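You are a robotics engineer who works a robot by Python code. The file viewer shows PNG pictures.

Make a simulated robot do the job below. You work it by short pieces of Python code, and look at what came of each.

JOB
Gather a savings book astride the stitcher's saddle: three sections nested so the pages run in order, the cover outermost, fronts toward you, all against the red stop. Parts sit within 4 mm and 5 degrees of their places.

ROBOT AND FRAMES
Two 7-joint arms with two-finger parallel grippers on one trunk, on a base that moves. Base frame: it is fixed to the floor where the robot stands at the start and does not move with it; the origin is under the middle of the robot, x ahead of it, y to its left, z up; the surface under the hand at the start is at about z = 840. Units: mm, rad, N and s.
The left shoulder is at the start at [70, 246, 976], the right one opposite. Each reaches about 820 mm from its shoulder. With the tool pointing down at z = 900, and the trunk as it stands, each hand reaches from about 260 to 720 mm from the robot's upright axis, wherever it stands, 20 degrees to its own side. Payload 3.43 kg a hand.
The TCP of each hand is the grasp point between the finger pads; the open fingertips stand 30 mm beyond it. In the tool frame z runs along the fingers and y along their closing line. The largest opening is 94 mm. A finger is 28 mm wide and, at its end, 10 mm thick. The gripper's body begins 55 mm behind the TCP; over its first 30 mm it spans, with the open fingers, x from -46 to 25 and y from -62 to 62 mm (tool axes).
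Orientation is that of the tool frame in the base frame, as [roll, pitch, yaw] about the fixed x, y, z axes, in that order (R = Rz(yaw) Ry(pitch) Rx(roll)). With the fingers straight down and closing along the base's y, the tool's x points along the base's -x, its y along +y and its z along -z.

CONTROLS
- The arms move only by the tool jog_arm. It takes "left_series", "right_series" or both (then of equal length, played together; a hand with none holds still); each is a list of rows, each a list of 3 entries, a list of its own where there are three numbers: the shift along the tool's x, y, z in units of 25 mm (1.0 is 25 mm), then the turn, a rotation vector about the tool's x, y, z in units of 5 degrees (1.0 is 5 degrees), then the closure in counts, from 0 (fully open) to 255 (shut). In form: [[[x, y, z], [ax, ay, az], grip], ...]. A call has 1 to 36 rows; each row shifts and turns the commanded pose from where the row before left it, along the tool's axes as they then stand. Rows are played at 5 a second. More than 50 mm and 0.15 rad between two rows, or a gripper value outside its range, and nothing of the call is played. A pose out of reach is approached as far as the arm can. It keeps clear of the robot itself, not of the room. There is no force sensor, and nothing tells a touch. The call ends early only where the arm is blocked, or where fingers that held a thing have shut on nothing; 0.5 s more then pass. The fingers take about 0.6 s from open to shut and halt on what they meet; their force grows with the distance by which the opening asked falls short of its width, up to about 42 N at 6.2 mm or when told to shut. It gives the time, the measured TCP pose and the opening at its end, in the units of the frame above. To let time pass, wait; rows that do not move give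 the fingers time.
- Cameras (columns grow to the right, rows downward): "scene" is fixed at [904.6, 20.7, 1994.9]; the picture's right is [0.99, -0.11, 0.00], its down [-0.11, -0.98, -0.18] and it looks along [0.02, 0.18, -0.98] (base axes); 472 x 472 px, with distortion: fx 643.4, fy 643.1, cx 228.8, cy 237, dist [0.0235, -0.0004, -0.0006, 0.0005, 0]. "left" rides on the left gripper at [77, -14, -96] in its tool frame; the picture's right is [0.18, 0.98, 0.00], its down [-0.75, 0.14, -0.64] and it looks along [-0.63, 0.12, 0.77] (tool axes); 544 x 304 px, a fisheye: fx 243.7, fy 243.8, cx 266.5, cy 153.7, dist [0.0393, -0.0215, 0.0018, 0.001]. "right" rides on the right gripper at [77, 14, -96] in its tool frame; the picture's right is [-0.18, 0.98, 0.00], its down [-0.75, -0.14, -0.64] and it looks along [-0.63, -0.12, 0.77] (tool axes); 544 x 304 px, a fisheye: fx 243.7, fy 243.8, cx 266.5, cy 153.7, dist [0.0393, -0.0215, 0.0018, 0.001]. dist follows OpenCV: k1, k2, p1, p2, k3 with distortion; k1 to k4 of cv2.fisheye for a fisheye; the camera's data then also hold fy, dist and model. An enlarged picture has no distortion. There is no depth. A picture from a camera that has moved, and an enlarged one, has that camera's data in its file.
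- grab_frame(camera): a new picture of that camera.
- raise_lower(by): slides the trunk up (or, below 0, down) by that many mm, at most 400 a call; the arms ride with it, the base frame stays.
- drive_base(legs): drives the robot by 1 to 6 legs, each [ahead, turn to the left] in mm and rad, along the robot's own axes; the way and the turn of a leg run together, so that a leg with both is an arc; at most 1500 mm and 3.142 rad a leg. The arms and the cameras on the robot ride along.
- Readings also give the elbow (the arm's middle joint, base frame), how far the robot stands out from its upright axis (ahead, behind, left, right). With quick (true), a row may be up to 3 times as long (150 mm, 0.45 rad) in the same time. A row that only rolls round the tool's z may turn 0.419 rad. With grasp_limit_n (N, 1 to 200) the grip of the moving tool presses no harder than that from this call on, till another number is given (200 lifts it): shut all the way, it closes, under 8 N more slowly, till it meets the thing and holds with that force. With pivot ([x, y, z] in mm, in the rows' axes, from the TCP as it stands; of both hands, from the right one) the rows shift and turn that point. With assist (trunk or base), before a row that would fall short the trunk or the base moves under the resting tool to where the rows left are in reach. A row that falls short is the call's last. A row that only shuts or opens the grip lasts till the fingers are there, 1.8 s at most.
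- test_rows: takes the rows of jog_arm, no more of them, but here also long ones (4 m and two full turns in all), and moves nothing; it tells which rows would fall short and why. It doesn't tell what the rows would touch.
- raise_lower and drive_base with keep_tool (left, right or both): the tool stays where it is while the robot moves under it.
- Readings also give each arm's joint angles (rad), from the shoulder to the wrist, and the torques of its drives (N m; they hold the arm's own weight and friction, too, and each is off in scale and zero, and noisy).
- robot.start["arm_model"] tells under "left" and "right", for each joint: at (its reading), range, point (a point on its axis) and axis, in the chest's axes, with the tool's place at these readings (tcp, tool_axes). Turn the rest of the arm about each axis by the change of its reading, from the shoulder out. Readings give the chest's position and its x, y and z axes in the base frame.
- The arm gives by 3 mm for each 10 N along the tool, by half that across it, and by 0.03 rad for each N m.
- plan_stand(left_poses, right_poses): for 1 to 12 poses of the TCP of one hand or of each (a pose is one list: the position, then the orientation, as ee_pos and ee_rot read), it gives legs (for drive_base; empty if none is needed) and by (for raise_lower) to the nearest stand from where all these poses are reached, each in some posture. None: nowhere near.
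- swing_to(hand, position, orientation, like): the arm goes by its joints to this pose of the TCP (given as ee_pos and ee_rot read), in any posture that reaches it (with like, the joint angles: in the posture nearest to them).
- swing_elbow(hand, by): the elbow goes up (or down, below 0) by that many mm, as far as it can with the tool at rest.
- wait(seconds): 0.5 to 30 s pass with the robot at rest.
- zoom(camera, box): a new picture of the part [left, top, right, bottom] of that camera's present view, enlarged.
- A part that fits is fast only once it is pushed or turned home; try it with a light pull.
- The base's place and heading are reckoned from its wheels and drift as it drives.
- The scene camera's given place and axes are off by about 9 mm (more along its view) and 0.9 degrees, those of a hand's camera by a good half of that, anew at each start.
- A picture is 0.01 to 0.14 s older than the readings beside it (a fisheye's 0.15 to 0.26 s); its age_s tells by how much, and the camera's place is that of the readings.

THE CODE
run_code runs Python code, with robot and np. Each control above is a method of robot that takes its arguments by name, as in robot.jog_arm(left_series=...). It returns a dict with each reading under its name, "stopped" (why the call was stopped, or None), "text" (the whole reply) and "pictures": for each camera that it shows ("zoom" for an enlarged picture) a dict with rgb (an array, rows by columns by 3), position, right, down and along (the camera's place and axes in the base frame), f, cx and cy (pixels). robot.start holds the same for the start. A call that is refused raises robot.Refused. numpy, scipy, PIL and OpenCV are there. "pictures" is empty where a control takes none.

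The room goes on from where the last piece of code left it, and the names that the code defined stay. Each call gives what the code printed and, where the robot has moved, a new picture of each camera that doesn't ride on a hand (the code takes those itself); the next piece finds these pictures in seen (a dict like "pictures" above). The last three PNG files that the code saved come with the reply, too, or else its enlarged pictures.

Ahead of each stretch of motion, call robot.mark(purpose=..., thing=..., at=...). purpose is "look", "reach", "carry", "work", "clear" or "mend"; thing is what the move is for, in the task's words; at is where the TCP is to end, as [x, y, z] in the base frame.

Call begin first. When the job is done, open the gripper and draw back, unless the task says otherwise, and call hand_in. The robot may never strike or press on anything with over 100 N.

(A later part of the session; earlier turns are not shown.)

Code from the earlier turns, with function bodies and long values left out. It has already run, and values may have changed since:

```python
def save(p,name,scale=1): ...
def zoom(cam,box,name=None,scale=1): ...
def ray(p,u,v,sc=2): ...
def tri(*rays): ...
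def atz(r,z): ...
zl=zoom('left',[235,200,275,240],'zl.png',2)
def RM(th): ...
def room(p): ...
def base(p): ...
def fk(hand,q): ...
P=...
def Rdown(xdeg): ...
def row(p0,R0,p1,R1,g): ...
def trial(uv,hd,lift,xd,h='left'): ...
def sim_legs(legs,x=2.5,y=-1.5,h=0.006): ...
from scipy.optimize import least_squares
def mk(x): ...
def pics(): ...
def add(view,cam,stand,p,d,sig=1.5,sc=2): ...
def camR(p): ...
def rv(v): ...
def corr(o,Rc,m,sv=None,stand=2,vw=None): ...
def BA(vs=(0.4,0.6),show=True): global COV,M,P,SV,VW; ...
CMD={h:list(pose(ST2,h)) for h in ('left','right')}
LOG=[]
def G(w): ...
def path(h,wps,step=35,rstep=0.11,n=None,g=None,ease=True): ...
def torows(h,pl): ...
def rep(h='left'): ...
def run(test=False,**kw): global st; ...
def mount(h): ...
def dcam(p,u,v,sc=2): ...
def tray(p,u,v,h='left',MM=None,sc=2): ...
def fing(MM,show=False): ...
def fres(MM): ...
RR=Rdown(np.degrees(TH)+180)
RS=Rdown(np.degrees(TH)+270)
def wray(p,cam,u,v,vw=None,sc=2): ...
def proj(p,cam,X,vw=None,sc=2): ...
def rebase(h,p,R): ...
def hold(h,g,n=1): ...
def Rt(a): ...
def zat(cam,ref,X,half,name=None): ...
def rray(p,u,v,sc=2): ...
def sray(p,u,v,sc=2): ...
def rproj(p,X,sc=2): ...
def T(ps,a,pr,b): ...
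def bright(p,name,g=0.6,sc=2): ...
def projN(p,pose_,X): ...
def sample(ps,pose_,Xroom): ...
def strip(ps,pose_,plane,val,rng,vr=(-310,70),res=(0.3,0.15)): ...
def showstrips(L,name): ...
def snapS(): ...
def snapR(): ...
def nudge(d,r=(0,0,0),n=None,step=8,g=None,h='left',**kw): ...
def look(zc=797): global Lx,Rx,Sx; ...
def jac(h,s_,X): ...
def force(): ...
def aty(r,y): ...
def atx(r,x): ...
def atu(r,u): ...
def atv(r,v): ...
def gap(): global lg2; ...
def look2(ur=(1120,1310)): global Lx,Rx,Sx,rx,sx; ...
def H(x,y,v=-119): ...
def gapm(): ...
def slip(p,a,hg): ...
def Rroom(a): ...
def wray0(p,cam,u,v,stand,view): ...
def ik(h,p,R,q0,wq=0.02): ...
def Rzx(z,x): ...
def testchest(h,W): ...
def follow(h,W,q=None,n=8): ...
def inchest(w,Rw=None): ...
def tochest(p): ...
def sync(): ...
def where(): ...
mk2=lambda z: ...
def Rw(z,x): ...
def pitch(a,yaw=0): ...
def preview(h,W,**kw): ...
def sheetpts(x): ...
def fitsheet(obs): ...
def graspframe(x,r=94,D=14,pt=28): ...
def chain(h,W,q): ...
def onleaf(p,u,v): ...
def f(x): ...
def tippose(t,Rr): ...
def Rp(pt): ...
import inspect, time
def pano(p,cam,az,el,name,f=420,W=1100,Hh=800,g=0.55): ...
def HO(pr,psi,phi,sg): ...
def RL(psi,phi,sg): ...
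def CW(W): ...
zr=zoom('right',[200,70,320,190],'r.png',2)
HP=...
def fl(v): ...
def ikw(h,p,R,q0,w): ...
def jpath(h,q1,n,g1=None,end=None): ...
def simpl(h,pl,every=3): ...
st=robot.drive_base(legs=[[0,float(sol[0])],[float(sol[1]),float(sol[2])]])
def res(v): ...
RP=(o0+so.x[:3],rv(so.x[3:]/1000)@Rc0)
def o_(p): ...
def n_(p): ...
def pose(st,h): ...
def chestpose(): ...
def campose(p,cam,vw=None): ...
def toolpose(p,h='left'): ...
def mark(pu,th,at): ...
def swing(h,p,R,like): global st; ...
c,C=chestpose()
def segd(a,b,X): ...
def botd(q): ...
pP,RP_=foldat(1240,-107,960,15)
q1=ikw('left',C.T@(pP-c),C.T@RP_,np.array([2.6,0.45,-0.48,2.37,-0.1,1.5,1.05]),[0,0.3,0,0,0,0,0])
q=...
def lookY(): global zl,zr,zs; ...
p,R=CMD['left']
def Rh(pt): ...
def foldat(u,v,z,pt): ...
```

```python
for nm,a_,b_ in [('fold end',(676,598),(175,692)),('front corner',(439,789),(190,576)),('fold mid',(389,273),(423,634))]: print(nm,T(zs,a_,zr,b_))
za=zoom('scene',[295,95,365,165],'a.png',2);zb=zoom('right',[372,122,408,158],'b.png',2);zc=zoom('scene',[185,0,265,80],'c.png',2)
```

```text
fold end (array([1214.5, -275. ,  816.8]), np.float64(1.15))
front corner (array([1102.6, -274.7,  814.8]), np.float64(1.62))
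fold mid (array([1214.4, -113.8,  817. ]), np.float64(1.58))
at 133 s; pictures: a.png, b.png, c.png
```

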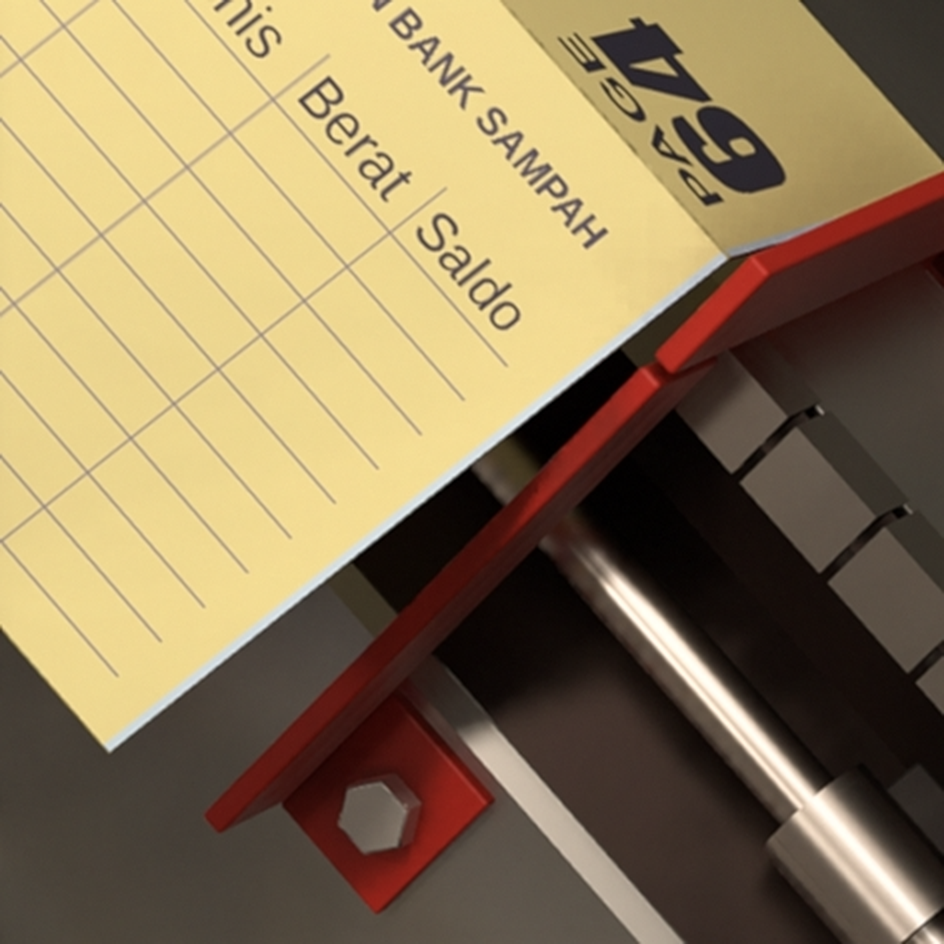

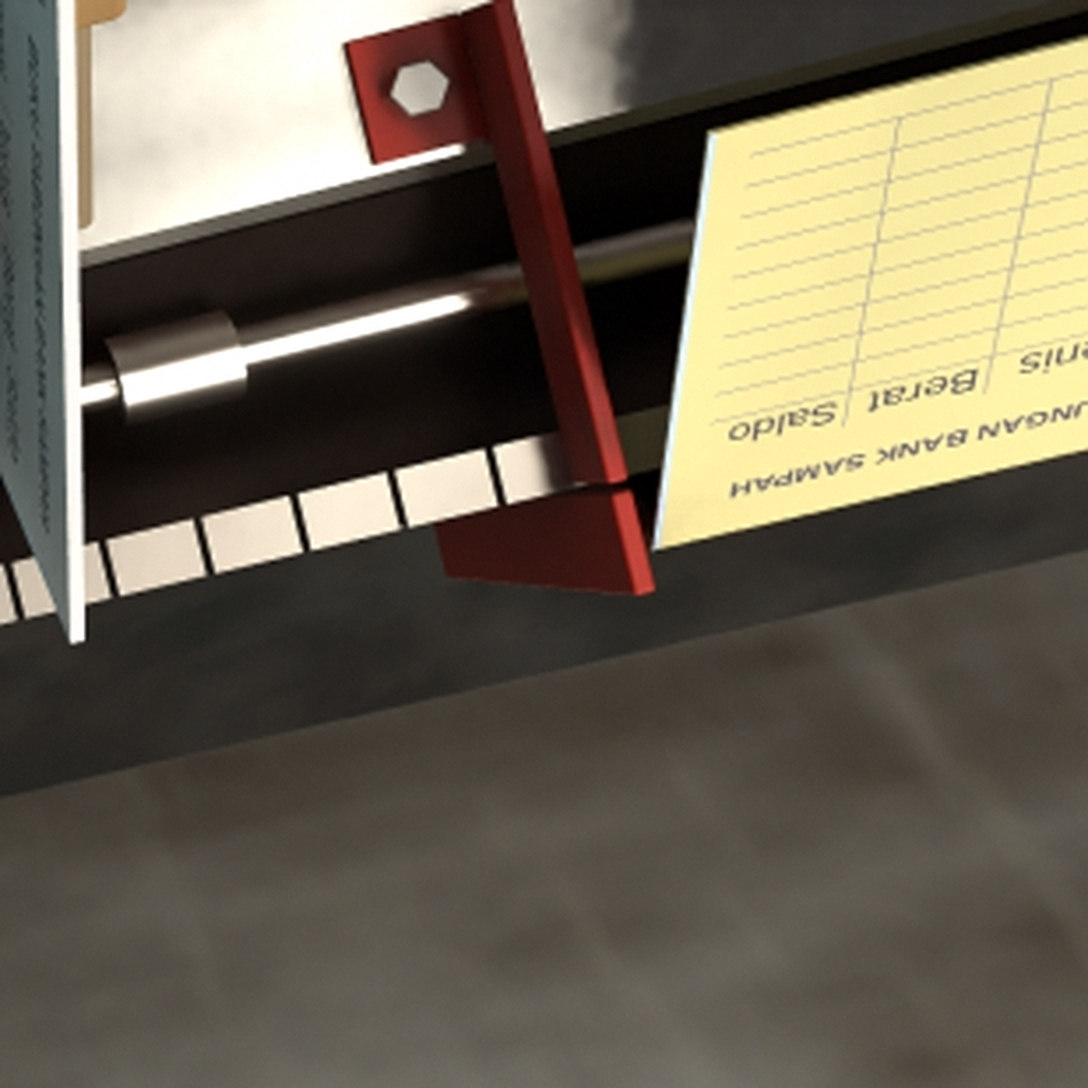

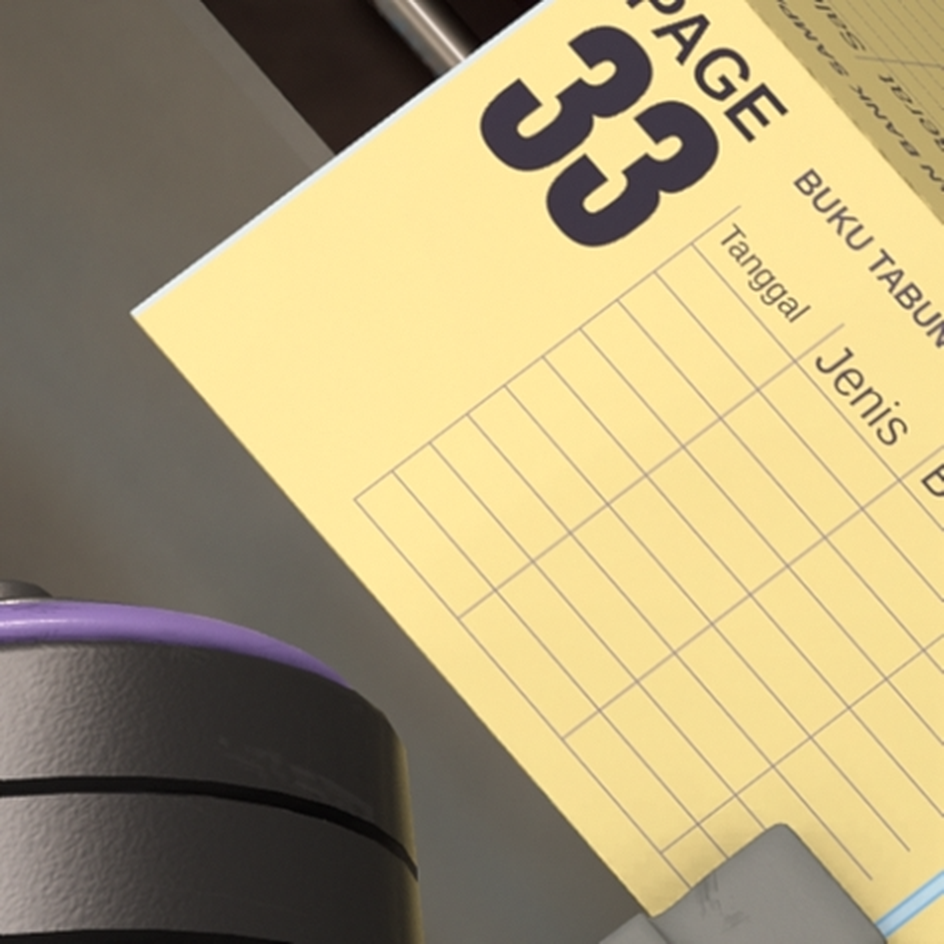

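```python
P['sAL']=atz(sray(za,749,253),828.3);P['sAR']=atz(sray(za,766,274),828.3);P['bolt2']=atz(sray(za,374,818),739.9);P['br2']=atz(sray(za,378,911),726.9)
print([room(P[k]) for k in ('sAL','sAR','bolt2','br2')])
ob2=[(zb,'sAL',654,592),(zb,'sAR',635,595),(zb,'bolt2',420,88),(zb,'br2',345,45),(zb,'wF',77,643)]
def refit(ob):
    global RP
    o0,Rc0=RP
    f=lambda v: np.r_[np.concatenate([np.cross(P[k]-o0-v[:3],rv(v[3:]/1000)@Rc0@dcam(p,u,w,2)) for p,k,u,w in ob]),v*0.1]
    so=least_squares(f,np.zeros(6));RP=(o0+so.x[:3],rv(so.x[3:]/1000)@Rc0);print('refit',so.x,np.linalg.norm(so.fun[:-6].reshape(-1,3),axis=1))
refit(ob2)
print('fold end',T(za,(726,256),zb,(655,549)),'front corner',T(za,(109,749),zb,(712,132)))
z=T(za,(109,749),zb,(712,132))[0][2];print('front left',room(atz(sray(zc,131,313),z)))
print('ridge',[room(atz(rray(zb,*uv),797)) for uv in [(110,596),(310,550),(500,505)]],room(atz(sray(za,800,415),797)))
print('cmd fold',room(CMD['left'][0]+CMD['left'][1]@[4,-1,119.5]))
```

```text
[array([1213.6, -279.4,  828.3]), array([1213.4, -283.2,  828.3]), array([1146.9, -296. ,  739.9]), array([1142. , -305.5,  726.9])]
refit [ 0.8 -1.4 -0.  -1.1 -1.3  1.7] [0.3 0.1 0.5 0.2 0.1]
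fold end (array([1215.1, -275.3,  816.6]), np.float64(0.51)) front corner (array([1101.9, -275.1,  816.2]), np.float64(0.58))
front left [1102.2   45.8  816.2]
ridge [array([1213.3, -374.3,  797. ]), array([1213.6, -334.3,  797. ]), array([1213.5, -297.1,  797. ])] [1215.3 -297.1  797. ]
cmd fold [1215. -114.  814.]
at 133 s; pictures: none, as the robot has not moved
```

```python
nudge([-0.8,-3.5,-16.5],step=7)
za=zoom('scene',[295,95,365,165],'a.png',2);zb=zoom('right',[372,122,408,158],'b.png',2)
zl=zoom('left',[220,0,380,160]);bright(zl,'l.png')
```

```text
left t 134.5 room [1095.6 -113.7  796.5] err [ 0.9 -1.   0. ] rot err mrad [-1.  -2.8  3.6] w 0.1 q [1.574, 0.384, -0.086, 1.843, -0.155, 2.175, 1.031] chest z 1155.2
at 135 s; pictures: scene, a.png, b.png, l.png
```

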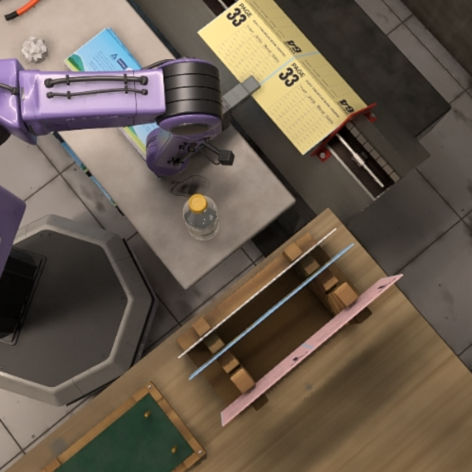

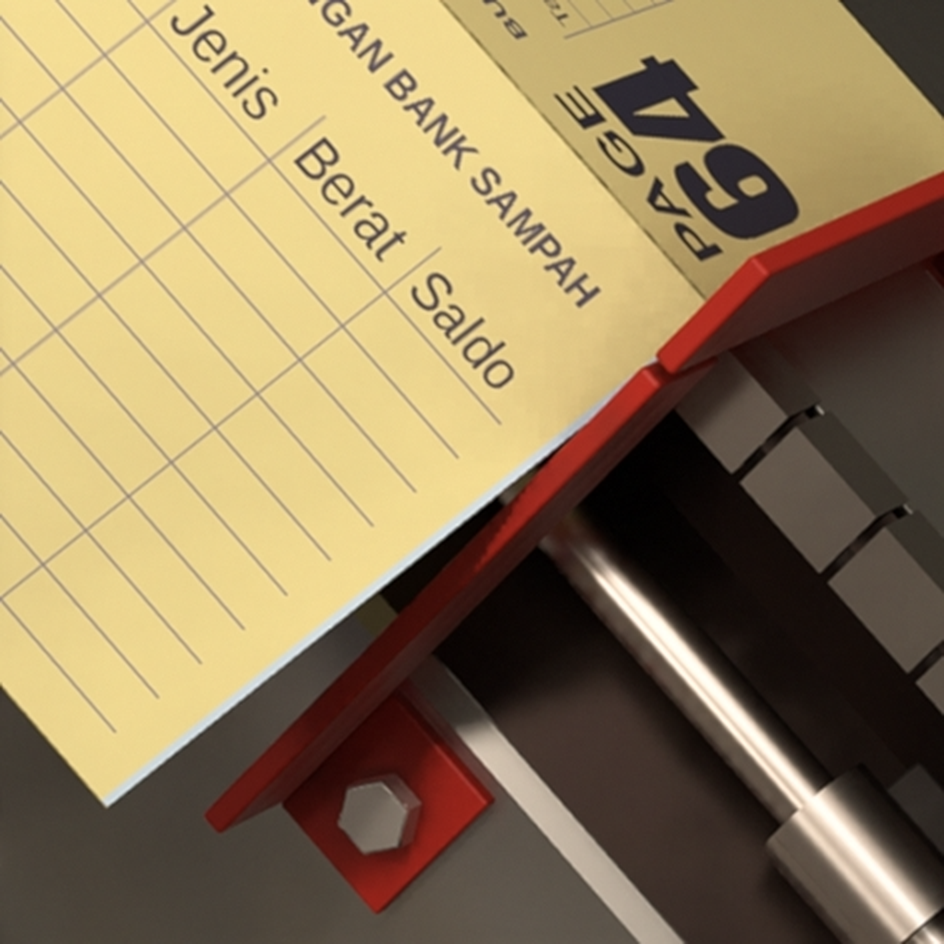

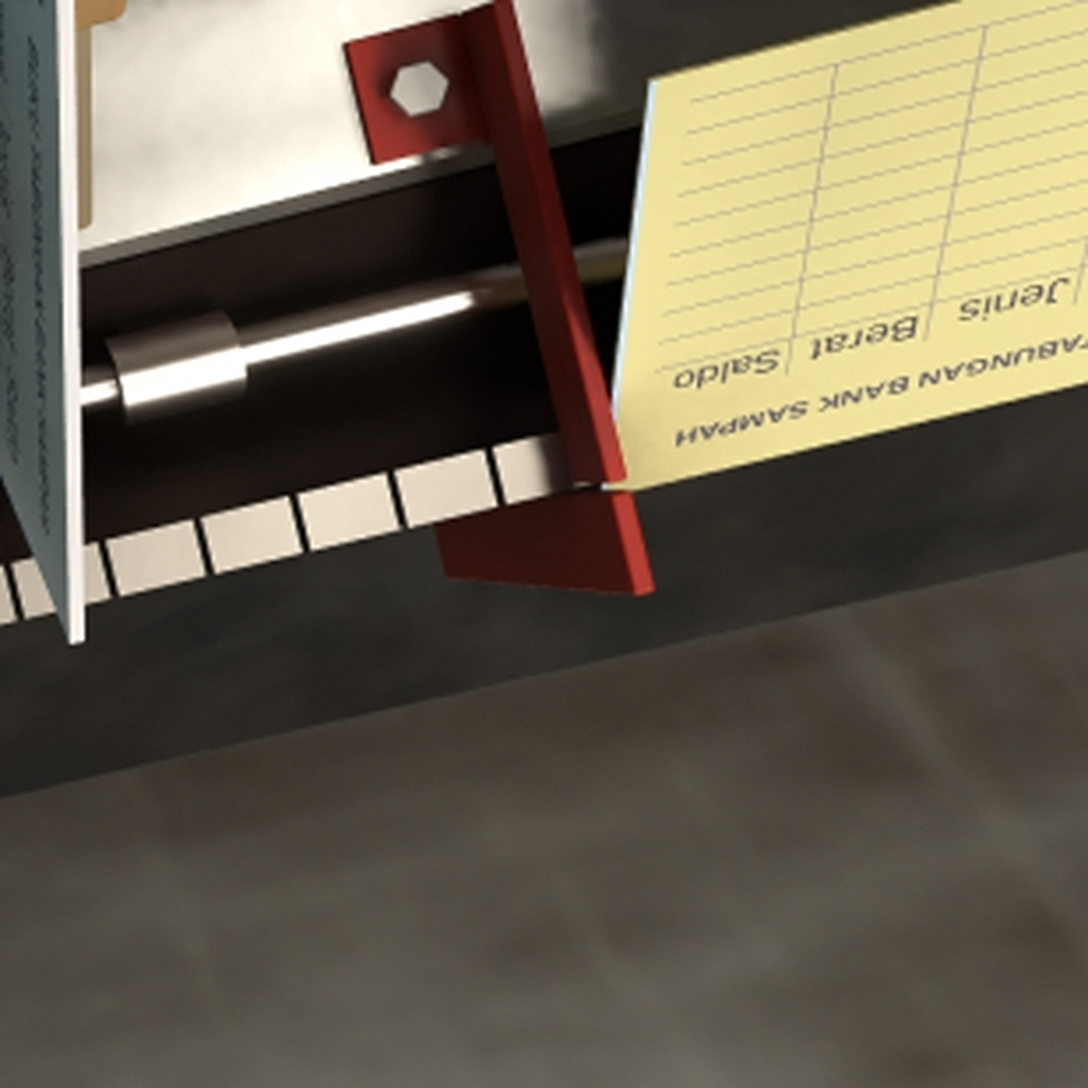

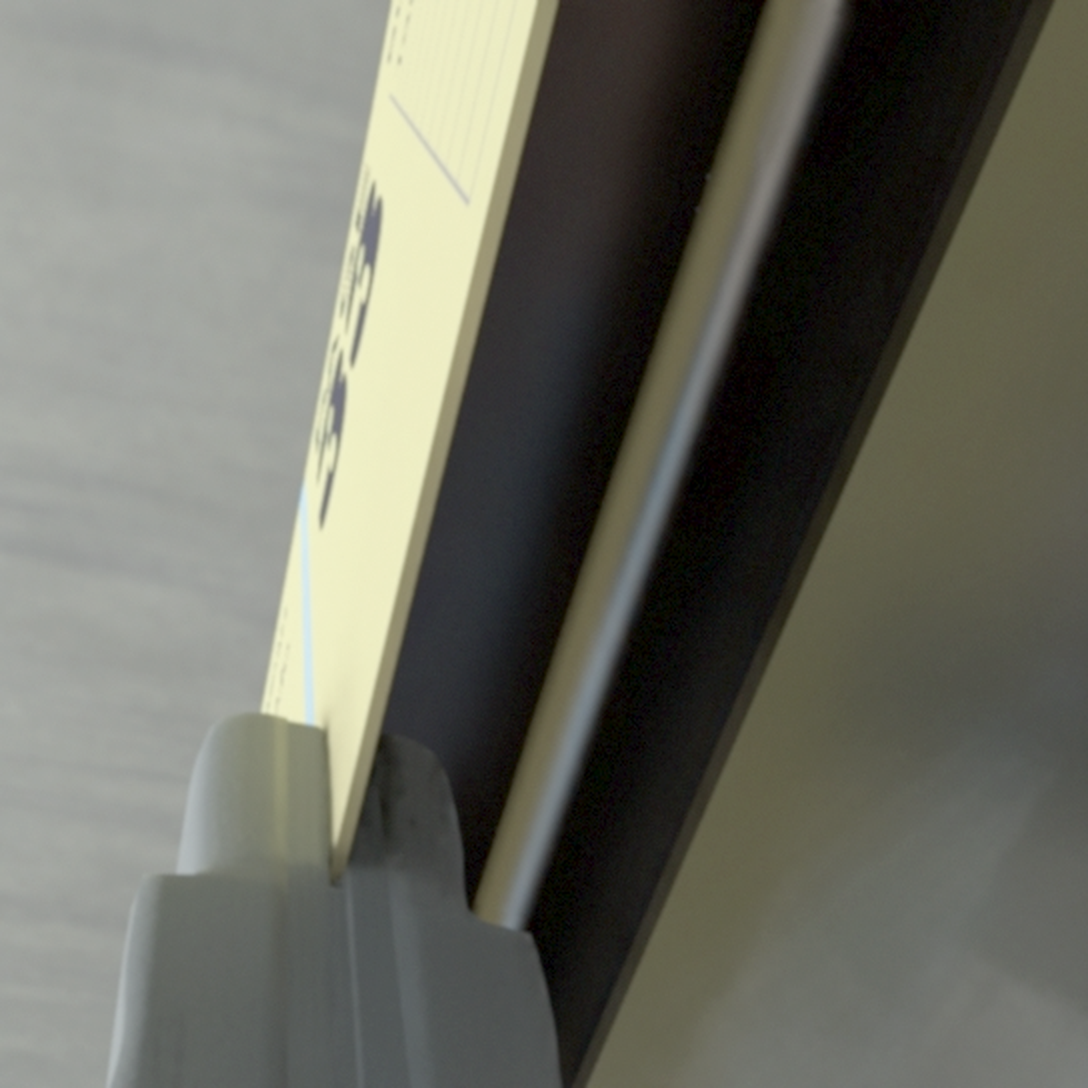

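```python
fc=T(za,(106,804),zb,(652,80));print('front corner',fc,'fold',room(atz(rray(zb,604,489),fc[0][2])),room(atz(sray(za,700,296),fc[0][2])))
assert abs(fc[0][1]+279)<1.5 and 796<fc[0][2]<802
mark('clear','yellow section: let the front leaf down',CMD['left'][0]+base([-30,0,-10]))
p,R=CMD['left']
run(left=[(p,R,G(w)) for w in (16,35,55,75,94)])
za=zoom('scene',[295,95,365,165],'a.png',2);zb=zoom('right',[372,112,418,158],'b.png',2);zc=zoom('scene',[180,0,400,220],'c.png',2)
```

```text
front corner (array([1101. , -278.7,  800. ]), np.float64(0.16)) fold [1212.6 -278.3  800. ] [1214.7 -275.2  800. ]
left t 136.7 room [1093.9 -113.2  795.9] err [-0.8 -0.6 -0.6] rot err mrad [ 2.  -1.8  1.6] w 93.7 q [1.569, 0.382, -0.086, 1.84, -0.155, 2.176, 1.031] chest z 1155.2
at 137 s; pictures: scene, a.png, b.png, c.png
```

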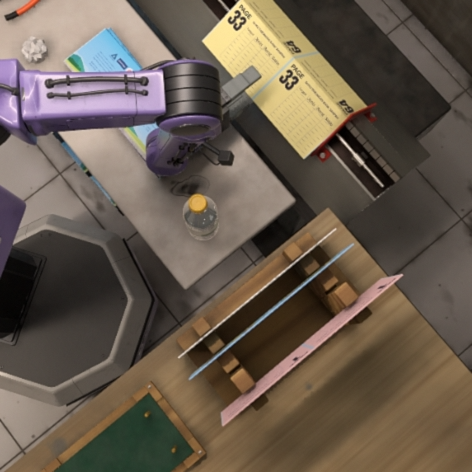

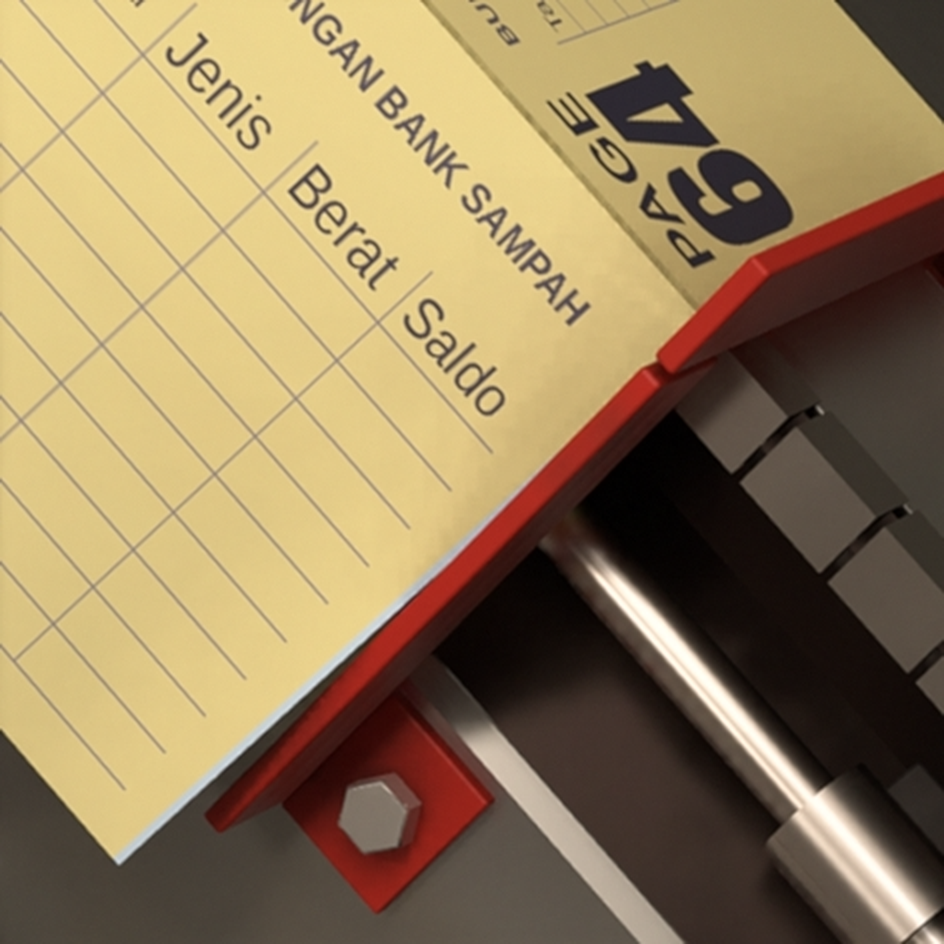

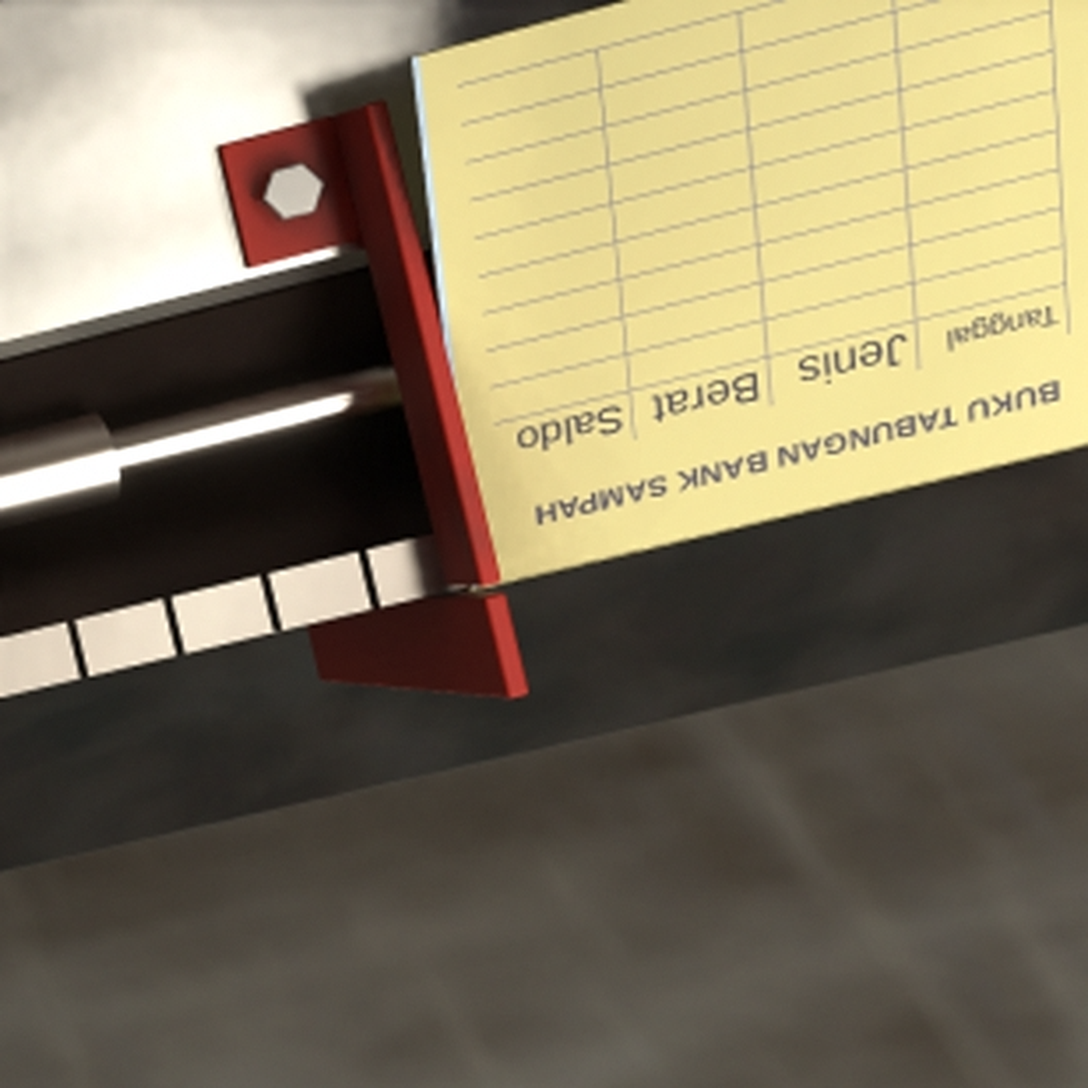

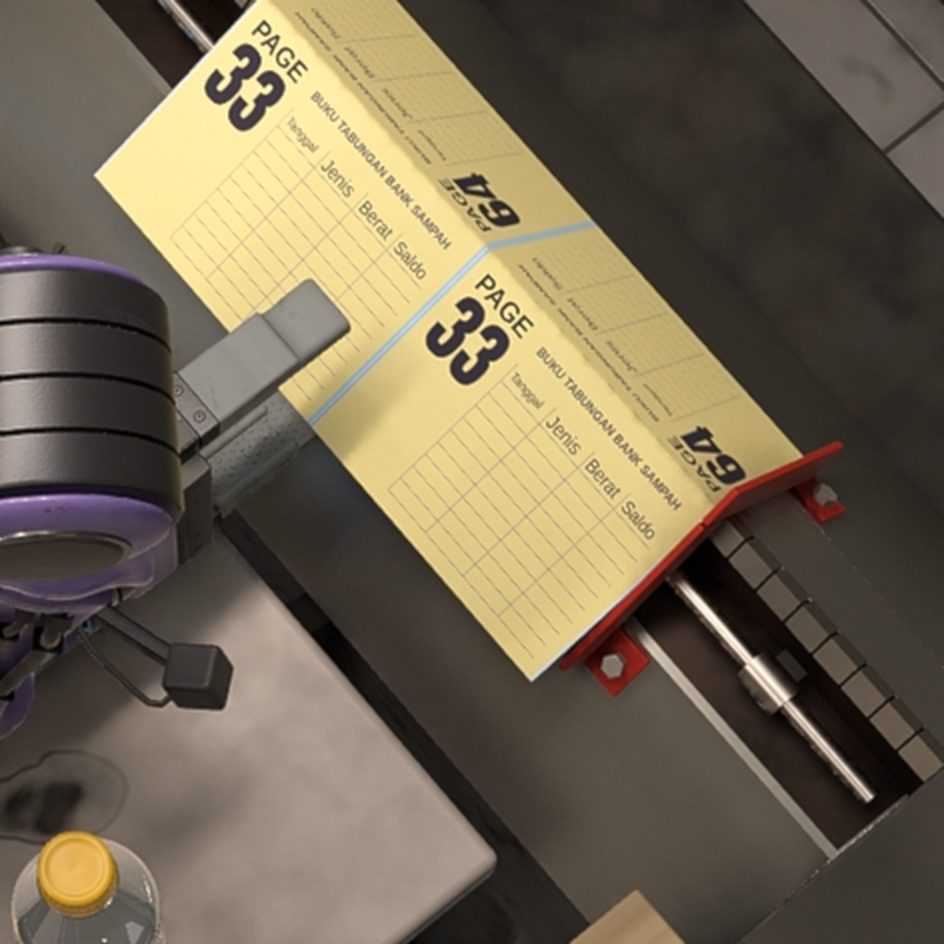

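```python
p,R=CMD['left']
run(left=path('left',[(p+base([0,0,-14]),Rh(4.3)),(p+base([-28,0,-14]),Rh(8))],step=9,rstep=0.05))
za=zoom('scene',[295,100,365,170],'a.png',2);zb=zoom('right',[372,112,418,158],'b.png',2);zc=zoom('scene',[180,0,400,220],'c.png',2)
```

```text
left t 138.4 room [1067.7 -114.   781.2] err [ 0.9 -1.3 -1.3] rot err mrad [-3.  -3.4  5.6] w 93.7 q [1.606, 0.415, -0.038, 1.939, -0.162, 2.112, 1.051] chest z 1155.2
at 138 s; pictures: scene, a.png, b.png, c.png
```

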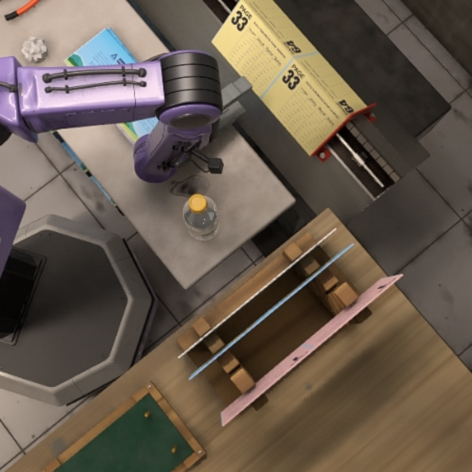

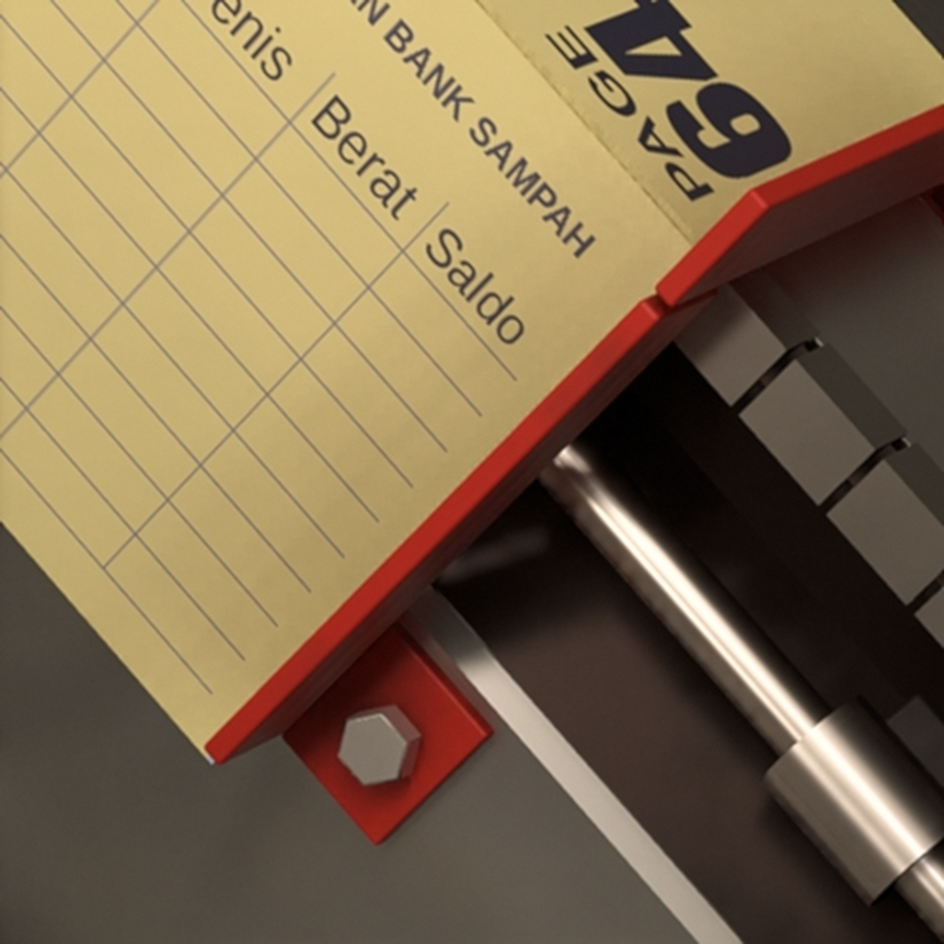

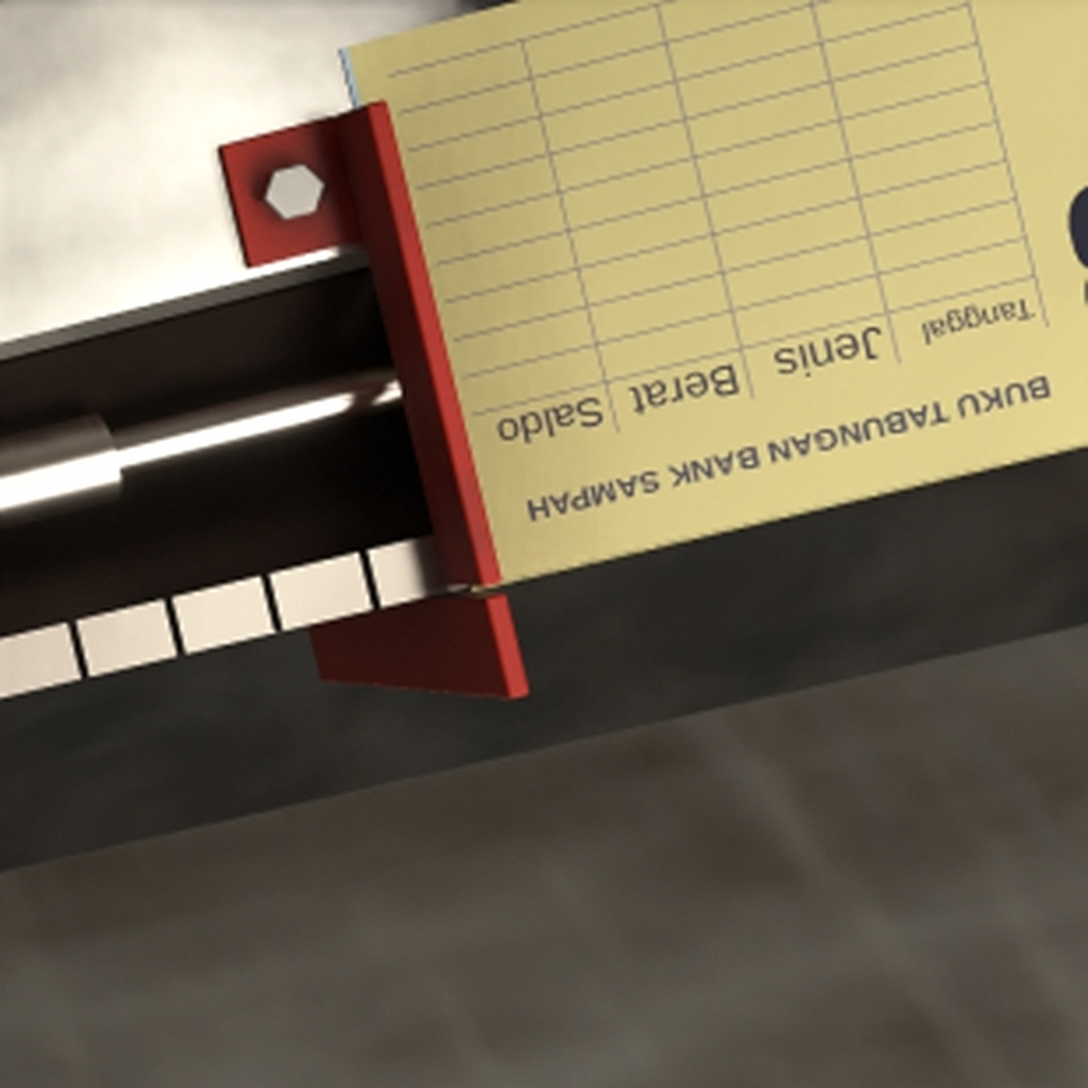

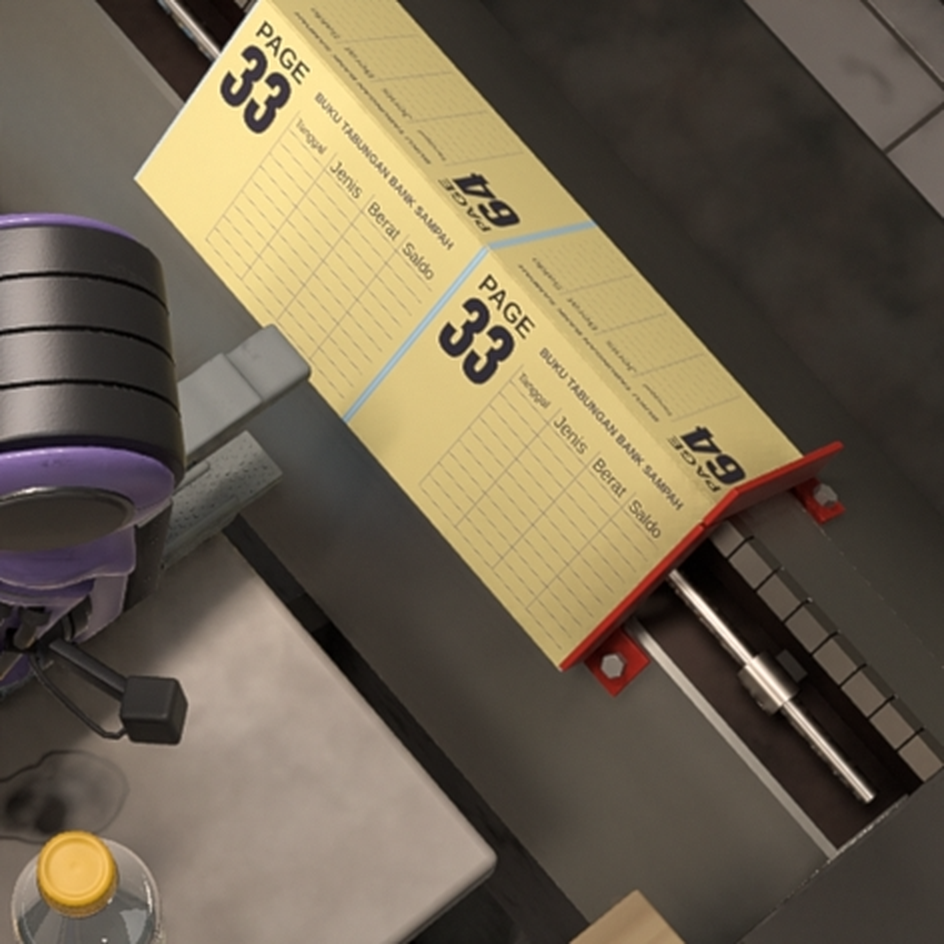

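```python
print('yellow front corner',T(za,(211,761),zb,(346,47)))
def onslope(r,off=1.1,side=-1):
    o,d=room(r[0]),room(r[1]);n=np.array([side,0,1])/2**.5;return o+d*((np.array([1213.7,0,797])-o)@n+off)/(d@n)
print(onslope(rray(zb,346,47)),onslope(sray(zc,135,179)),onslope(sray(zc,346,421)))
YS=(za,zb,zc)
for i,(s_,cm) in enumerate(LOG):
    if s_['time']<75: print(i,s_['time'],room(cm['left'][0]),room(s_['left_ee_pos']),s_['left_width'],s_['left_joint angles'])
print(room(RR[:,0]),room(RR[:,2])*1000,room(RS[:,0]),room(RS[:,2])*1000)
```

```text
yellow front corner (array([1133.7, -278.1,  716.4]), np.float64(0.34))
[1132.6 -278.3  717.5] [1133.2   42.   718.1] [1133.6 -119.   718.5]
0 13.1 [ 842.7 -502.9 1140.6] [ 845.5 -503.9 1141.5] 25.8 [2.569, -0.185, 0.244, 1.206, 0.494, -1.6, 1.749]
1 14.5 [ 847.5 -503.8 1065.6] [ 844.5 -501.9 1065.6] 25.8 [2.51, -0.213, 0.22, 1.33, 0.428, -1.363, 1.653]
2 16.2 [ 847.5 -503.8 1065.6] [ 843.3 -502.2 1068. ] 0.8 [2.515, -0.211, 0.22, 1.339, 0.426, -1.351, 1.646]
3 17.9 [ 847.5 -503.8 1157.6] [ 844.1 -501.5 1161. ] 0.8 [2.592, -0.178, 0.243, 1.18, 0.524, -1.655, 1.775]
4 23.2 [1203. -113.  934.] [1202.2 -111.2  931.3] 0.8 [2.403, 0.524, -0.595, 1.421, 0.368, -0.995, 1.986]
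5 24.3 [1210.5 -118.   927.3] [1208.3 -117.4  925.4] 0.8 [2.367, 0.536, -0.572, 1.375, 0.374, -1.004, 1.99]
6 25.6 [1221.5 -118.6  927.7] [1218.  -117.5  926.4] 0.9 [2.33, 0.557, -0.557, 1.299, 0.393, -1.07, 2.018]
7 26.1 [1221.5 -118.6  927.7] [1218.2 -117.5  926.3] 0.9 [2.328, 0.557, -0.557, 1.297, 0.393, -1.072, 2.018]
8 29.6 [1225.5 -118.6  925.7] [1225.1 -118.1  924.4] 0.6 [2.314, 0.56, -0.553, 1.281, 0.389, -1.059, 2.012]
9 33.0 [1022.  -112.   835.5] [1021.1 -111.   832. ] 0.6 [2.443, 0.401, -0.511, 2.108, 0.3, -0.293, 1.773]
10 34.0 [1022.  -112.   839.7] [1020.4 -113.2  837.6] 7.3 [2.457, 0.393, -0.518, 2.114, 0.304, -0.304, 1.775]
11 37.1 [1042.  -112.   836.2] [1041.9 -111.3  835.8] 7.3 [2.438, 0.422, -0.52, 2.039, 0.267, -0.354, 1.82]
12 38.4 [1021.5 -111.   838. ] [1021.2 -111.6  836.5] 7.3 [2.464, 0.4, -0.517, 2.117, 0.264, -0.298, 1.806]
13 38.9 [1021.5 -111.   838. ] [1021.3 -111.6  836.5] 0.7 [2.463, 0.4, -0.517, 2.115, 0.264, -0.3, 1.806]
14 39.5 [1021.5 -111.   838. ] [1020.7 -110.7  835.7] 2.0 [2.464, 0.401, -0.518, 2.119, 0.264, -0.297, 1.805]
15 40.8 [1021.5 -111.   838. ] [1020.7 -110.7  835.7] 2.1 [2.464, 0.401, -0.518, 2.119, 0.264, -0.297, 1.805]
16 41.6 [1021.5 -111.   841. ] [1021.2 -111.8  838.9] 2.1 [2.471, 0.393, -0.518, 2.121, 0.269, -0.309, 1.81]
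17 45.7 [1208. -117.  931.] [1207.3 -115.   929.5] 2.1 [2.379, 0.522, -0.586, 1.388, 0.38, -1.012, 1.995]
18 47.9 [1227.  -117.   931.3] [1226.8 -117.3  929.7] 2.6 [2.325, 0.559, -0.564, 1.278, 0.398, -1.075, 2.012]
19 50.4 [1214.5 -119.   909.3] [1214.1 -119.3  907.5] 2.8 [2.304, 0.55, -0.55, 1.335, 0.387, -0.991, 1.984]
20 52.3 [1178.7 -119.   906.3] [1177.9 -119.   904. ] 3.8 [2.388, 0.485, -0.583, 1.532, 0.367, -0.866, 1.944]
21 54.3 [1151.7 -119.   888.3] [1150.9 -117.3  887.1] 4.4 [2.4, 0.461, -0.578, 1.648, 0.351, -0.756, 1.908]
22 57.4 [1214.7 -120.6  854.3] [1213.9 -119.5  854.3] 0.9 [2.164, 0.604, -0.466, 1.281, 0.367, -0.901, 1.958]
23 61.6 [1130. -150. 1040.] [1129.  -150.5 1037.3] 39.9 [2.798, 0.361, -0.545, 1.703, 0.169, -1.126, 1.604]
[-1. -0.  0.] [    0.     0. -1000.] [ 0. -1.  0.] [    0.     0. -1000.]
at 138 s; pictures: none, as the robot has not moved
```

```python
def tent(al,dx,mu,vx=0.,vz=0.,T=0.7,dt=2e-5):
    al,dx,mu,vx,vz=[np.array(a,float).ravel() for a in np.broadcast_arrays(al,dx,mu,vx,vz)];N=len(al)
    L=np.array([0.113,0.110]);sg=np.array([-1,1.]);g=9.81
    h=0.1115*(np.cos(al)-np.sin(al))
    th=np.stack([s*(np.arccos(np.clip((h+s*dx)/(l*2**.5),-1,1))-np.pi/4) for l,s in zip(L,sg)],1)
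    q=np.c_[dx,h,th];v=np.zeros((N,4));v[:,0]=vx;v[:,1]=vz;k,cd=2e5,300
    for it in range(int(T/dt)):
        Mm=np.zeros((N,4,4));Mm[:,0,0]=Mm[:,1,1]=2;F=np.zeros((N,4));F[:,1]=-2*g
        for i in range(2):
            t=q[:,2+i];w=v[:,2+i];s_,c_=np.sin(t),np.cos(t);l=L[i]
            Mm[:,0,2+i]=Mm[:,2+i,0]=l/2*c_;Mm[:,1,2+i]=Mm[:,2+i,1]=l/2*s_;Mm[:,2+i,2+i]=l*l/3
            F[:,0]+=l/2*s_*w*w;F[:,1]-=l/2*c_*w*w;F[:,2+i]-=g*l/2*s_
            px,pz=q[:,0]+l*s_,q[:,1]-l*c_;sd=np.sign(px)
            r=-(q[:,0]*s_-q[:,1]*c_);nx2,nz2=sg[i]*c_,sg[i]*s_;pen2=np.where((r>-0.002)&(r<l),-(q[:,0]*nx2+q[:,1]*nz2),-1);pen2=np.where(pen2>0.003,-1,pen2)
            for rr,nx,nz,pen in ((l,sd*.7071,.7071,-(np.abs(px)+pz)*.7071),(r,nx2,nz2,pen2)):
                ux,uz=v[:,0]+rr*c_*w,v[:,1]+rr*s_*w
                fn=np.where(pen>0,np.maximum(0,k*pen-cd*(ux*nx+uz*nz)),0);ft=-mu*fn*np.tanh((ux*nz-uz*nx)/0.01)
                fx,fz=fn*nx+ft*nz,fn*nz-ft*nx;F[:,0]+=fx;F[:,1]+=fz;F[:,2+i]+=rr*(c_*fx+s_*fz)
        v+=dt*np.linalg.solve(Mm,F[...,None])[...,0];q+=dt*v
    return q
A_,D_,M_=np.meshgrid(np.radians([6,9,12,15,18]),[0.001,0.003,0.006],[0.3,0.5,0.8],indexing='ij')
t0=time.time();qq=tent(A_,D_,M_,dt=5e-5).reshape(5,3,3,4);print(time.time()-t0)
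for j,m in enumerate([0.3,0.5,0.8]): print('mu',m,'rows half-angle 6..18, cols offset 1,3,6 -> final fold x');print(qq[:,:,j,0]*1000)
```

```text
2.1759233474731445
mu 0.3 rows half-angle 6..18, cols offset 1,3,6 -> final fold x
[[0. 0. 0.]
 [0. 0. 0.]
 [0. 0. 0.]
 [0. 0. 0.]
 [0. 0. 0.]]
mu 0.5 rows half-angle 6..18, cols offset 1,3,6 -> final fold x
[[0. 0. 0.]
 [0. 0. 0.]
 [0. 0. 0.]
 [0. 0. 0.]
 [0. 0. 0.]]
mu 0.8 rows half-angle 6..18, cols offset 1,3,6 -> final fold x
[[0. 0. 0.]
 [0. 0. 0.]
 [0. 0. 0.]
 [0. 0. 0.]
 [0. 0. 0.]]
at 138 s; pictures: none, as the robot has not moved
```

```python
def Rpy(pt,yaw): return RM(np.radians(yaw))@Rw(pitch(pt),[0,-1,0])
W=[(base([1078,-120,870]),Rpy(28,0)),(base([1060,-200,995]),Rpy(66,-15)),(base([950,-365,1058]),Rpy(88,-60)),(base([855.5,-432,1040]),Rt(0))]
pl=path('left',W,step=35,rstep=0.11,g=G(26));q=simpl('left',pl,2);run(test=True,left=pl)
HPl=HP*[1,-1,1]
print([round(min(np.linalg.norm(room(p+R@h_)-[876,-249,min(916,room(p+R@h_)[2])]) for h_ in HPl)) for p,R,g in pl])
print([round(min(room(p+R@h_)[2] for h_ in HPl)) for p,R,g in pl])
print([round(min(room(p+R@h_)[1] for h_ in HPl)) for p,R,g in pl])
```

```text
1 [1071.5 -115.6  822.2] wrist [ 889.4 -115.2  876.5] elbow [ 957.7 -130.  1204.9] [1.89, 0.52, -0.11, 2.14, -0.17, 1.9, 1.05] 0.0 0.0
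3 [1078.1 -120.1  870.5] wrist [ 910.5 -120.1  960. ] elbow [ 949.6  -68.6 1289.5] [2.31, 0.62, -0.26, 2.31, -0.04, 1.53, 1.0] 0.0 0.0
5 [1081.1 -133.5  913. ] wrist [ 935.3 -130.  1034.8] elbow [ 914.7  -17.3 1350.3] [2.68, 0.6, -0.39, 2.37, 0.26, 1.09, 0.86] 0.0 0.0
7 [1077.1 -158.7  951.9] wrist [ 960.1 -146.9 1101.1] elbow [ 870.2   -2.3 1390.5] [2.88, 0.48, -0.41, 2.34, 0.77, 0.66, 0.59] 0.0 0.001
9 [1067.  -187.4  983.5] wrist [ 979.7 -168.7 1151.2] elbow [ 839.8   -6.8 1410. ] [2.95, 0.38, -0.38, 2.25, 1.59, 0.44, -0.11] 0.0 0.001
11 [1050.7 -214.3 1005.8] wrist [ 987.9 -194.2 1183.9] elbow [ 821.2  -22.  1419. ] [2.95, 0.29, -0.33, 2.17, 2.26, 0.51, -0.82] 0.0 0.001
13 [1027.5 -249.4 1025.8] wrist [ 986.  -231.1 1210.3] elbow [ 825.6  -20.7 1416.9] [2.94, 0.32, -0.21, 2.08, 2.37, 0.73, -1.14] 0.0 0.0
15 [1000.4 -290.1 1042.8] wrist [ 976.7 -276.4 1230.8] elbow [ 835.8  -30.7 1411. ] [2.89, 0.35, -0.06, 1.98, 2.38, 0.94, -1.35] 0.0 0.0
17 [ 972.6 -331.5 1054.3] wrist [ 962.1 -323.  1243.8] elbow [ 843.   -53.  1403.8] [2.8, 0.34, 0.09, 1.86, 2.38, 1.09, -1.53] 0.0 0.0
19 [ 947.5 -368.5 1058. ] wrist [ 944.8 -362.8 1247.9] elbow [ 846.8  -77.7 1395.6] [2.71, 0.31, 0.2, 1.77, 2.38, 1.18, -1.67] 0.0 0.0
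21 [ 918.2 -396.8 1055.7] wrist [ 919.  -393.4 1245.7] elbow [ 845.   -99.1 1389.3] [2.65, 0.28, 0.3, 1.72, 2.37, 1.21, -1.78] 0.0 0.0
23 [ 882.5 -418.4 1048.7] wrist [ 883.7 -417.7 1238.7] elbow [ 838.5 -118.7 1384.7] [2.6, 0.23, 0.39, 1.7, 2.36, 1.22, -1.88] 0.0 0.0
25 [ 855.5 -432.  1040. ] wrist [ 855.6 -432.  1230. ] elbow [ 832.6 -132.9 1380.8] [2.56, 0.19, 0.45, 1.69, 2.35, 1.2, -1.93] 0.0 0.0
TEST 26 every row is in reach
[80, 86, 94, 106, 124, 141, 147, 144, 145, 148, 152, 156, 154, 146, 140, 138, 140, 144, 150, 157, 162, 165, 169, 173, 177, 180]
[744, 778, 808, 830, 850, 871, 891, 910, 927, 943, 956, 967, 978, 989, 999, 1008, 1016, 1022, 1026, 1027, 1027, 1025, 1023, 1019, 1013, 1010]
[-213, -215, -218, -220, -225, -233, -244, -256, -270, -284, -297, -311, -328, -346, -365, -384, -402, -418, -433, -445, -454, -463, -474, -483, -491, -494]
at 138 s; pictures: scene
```

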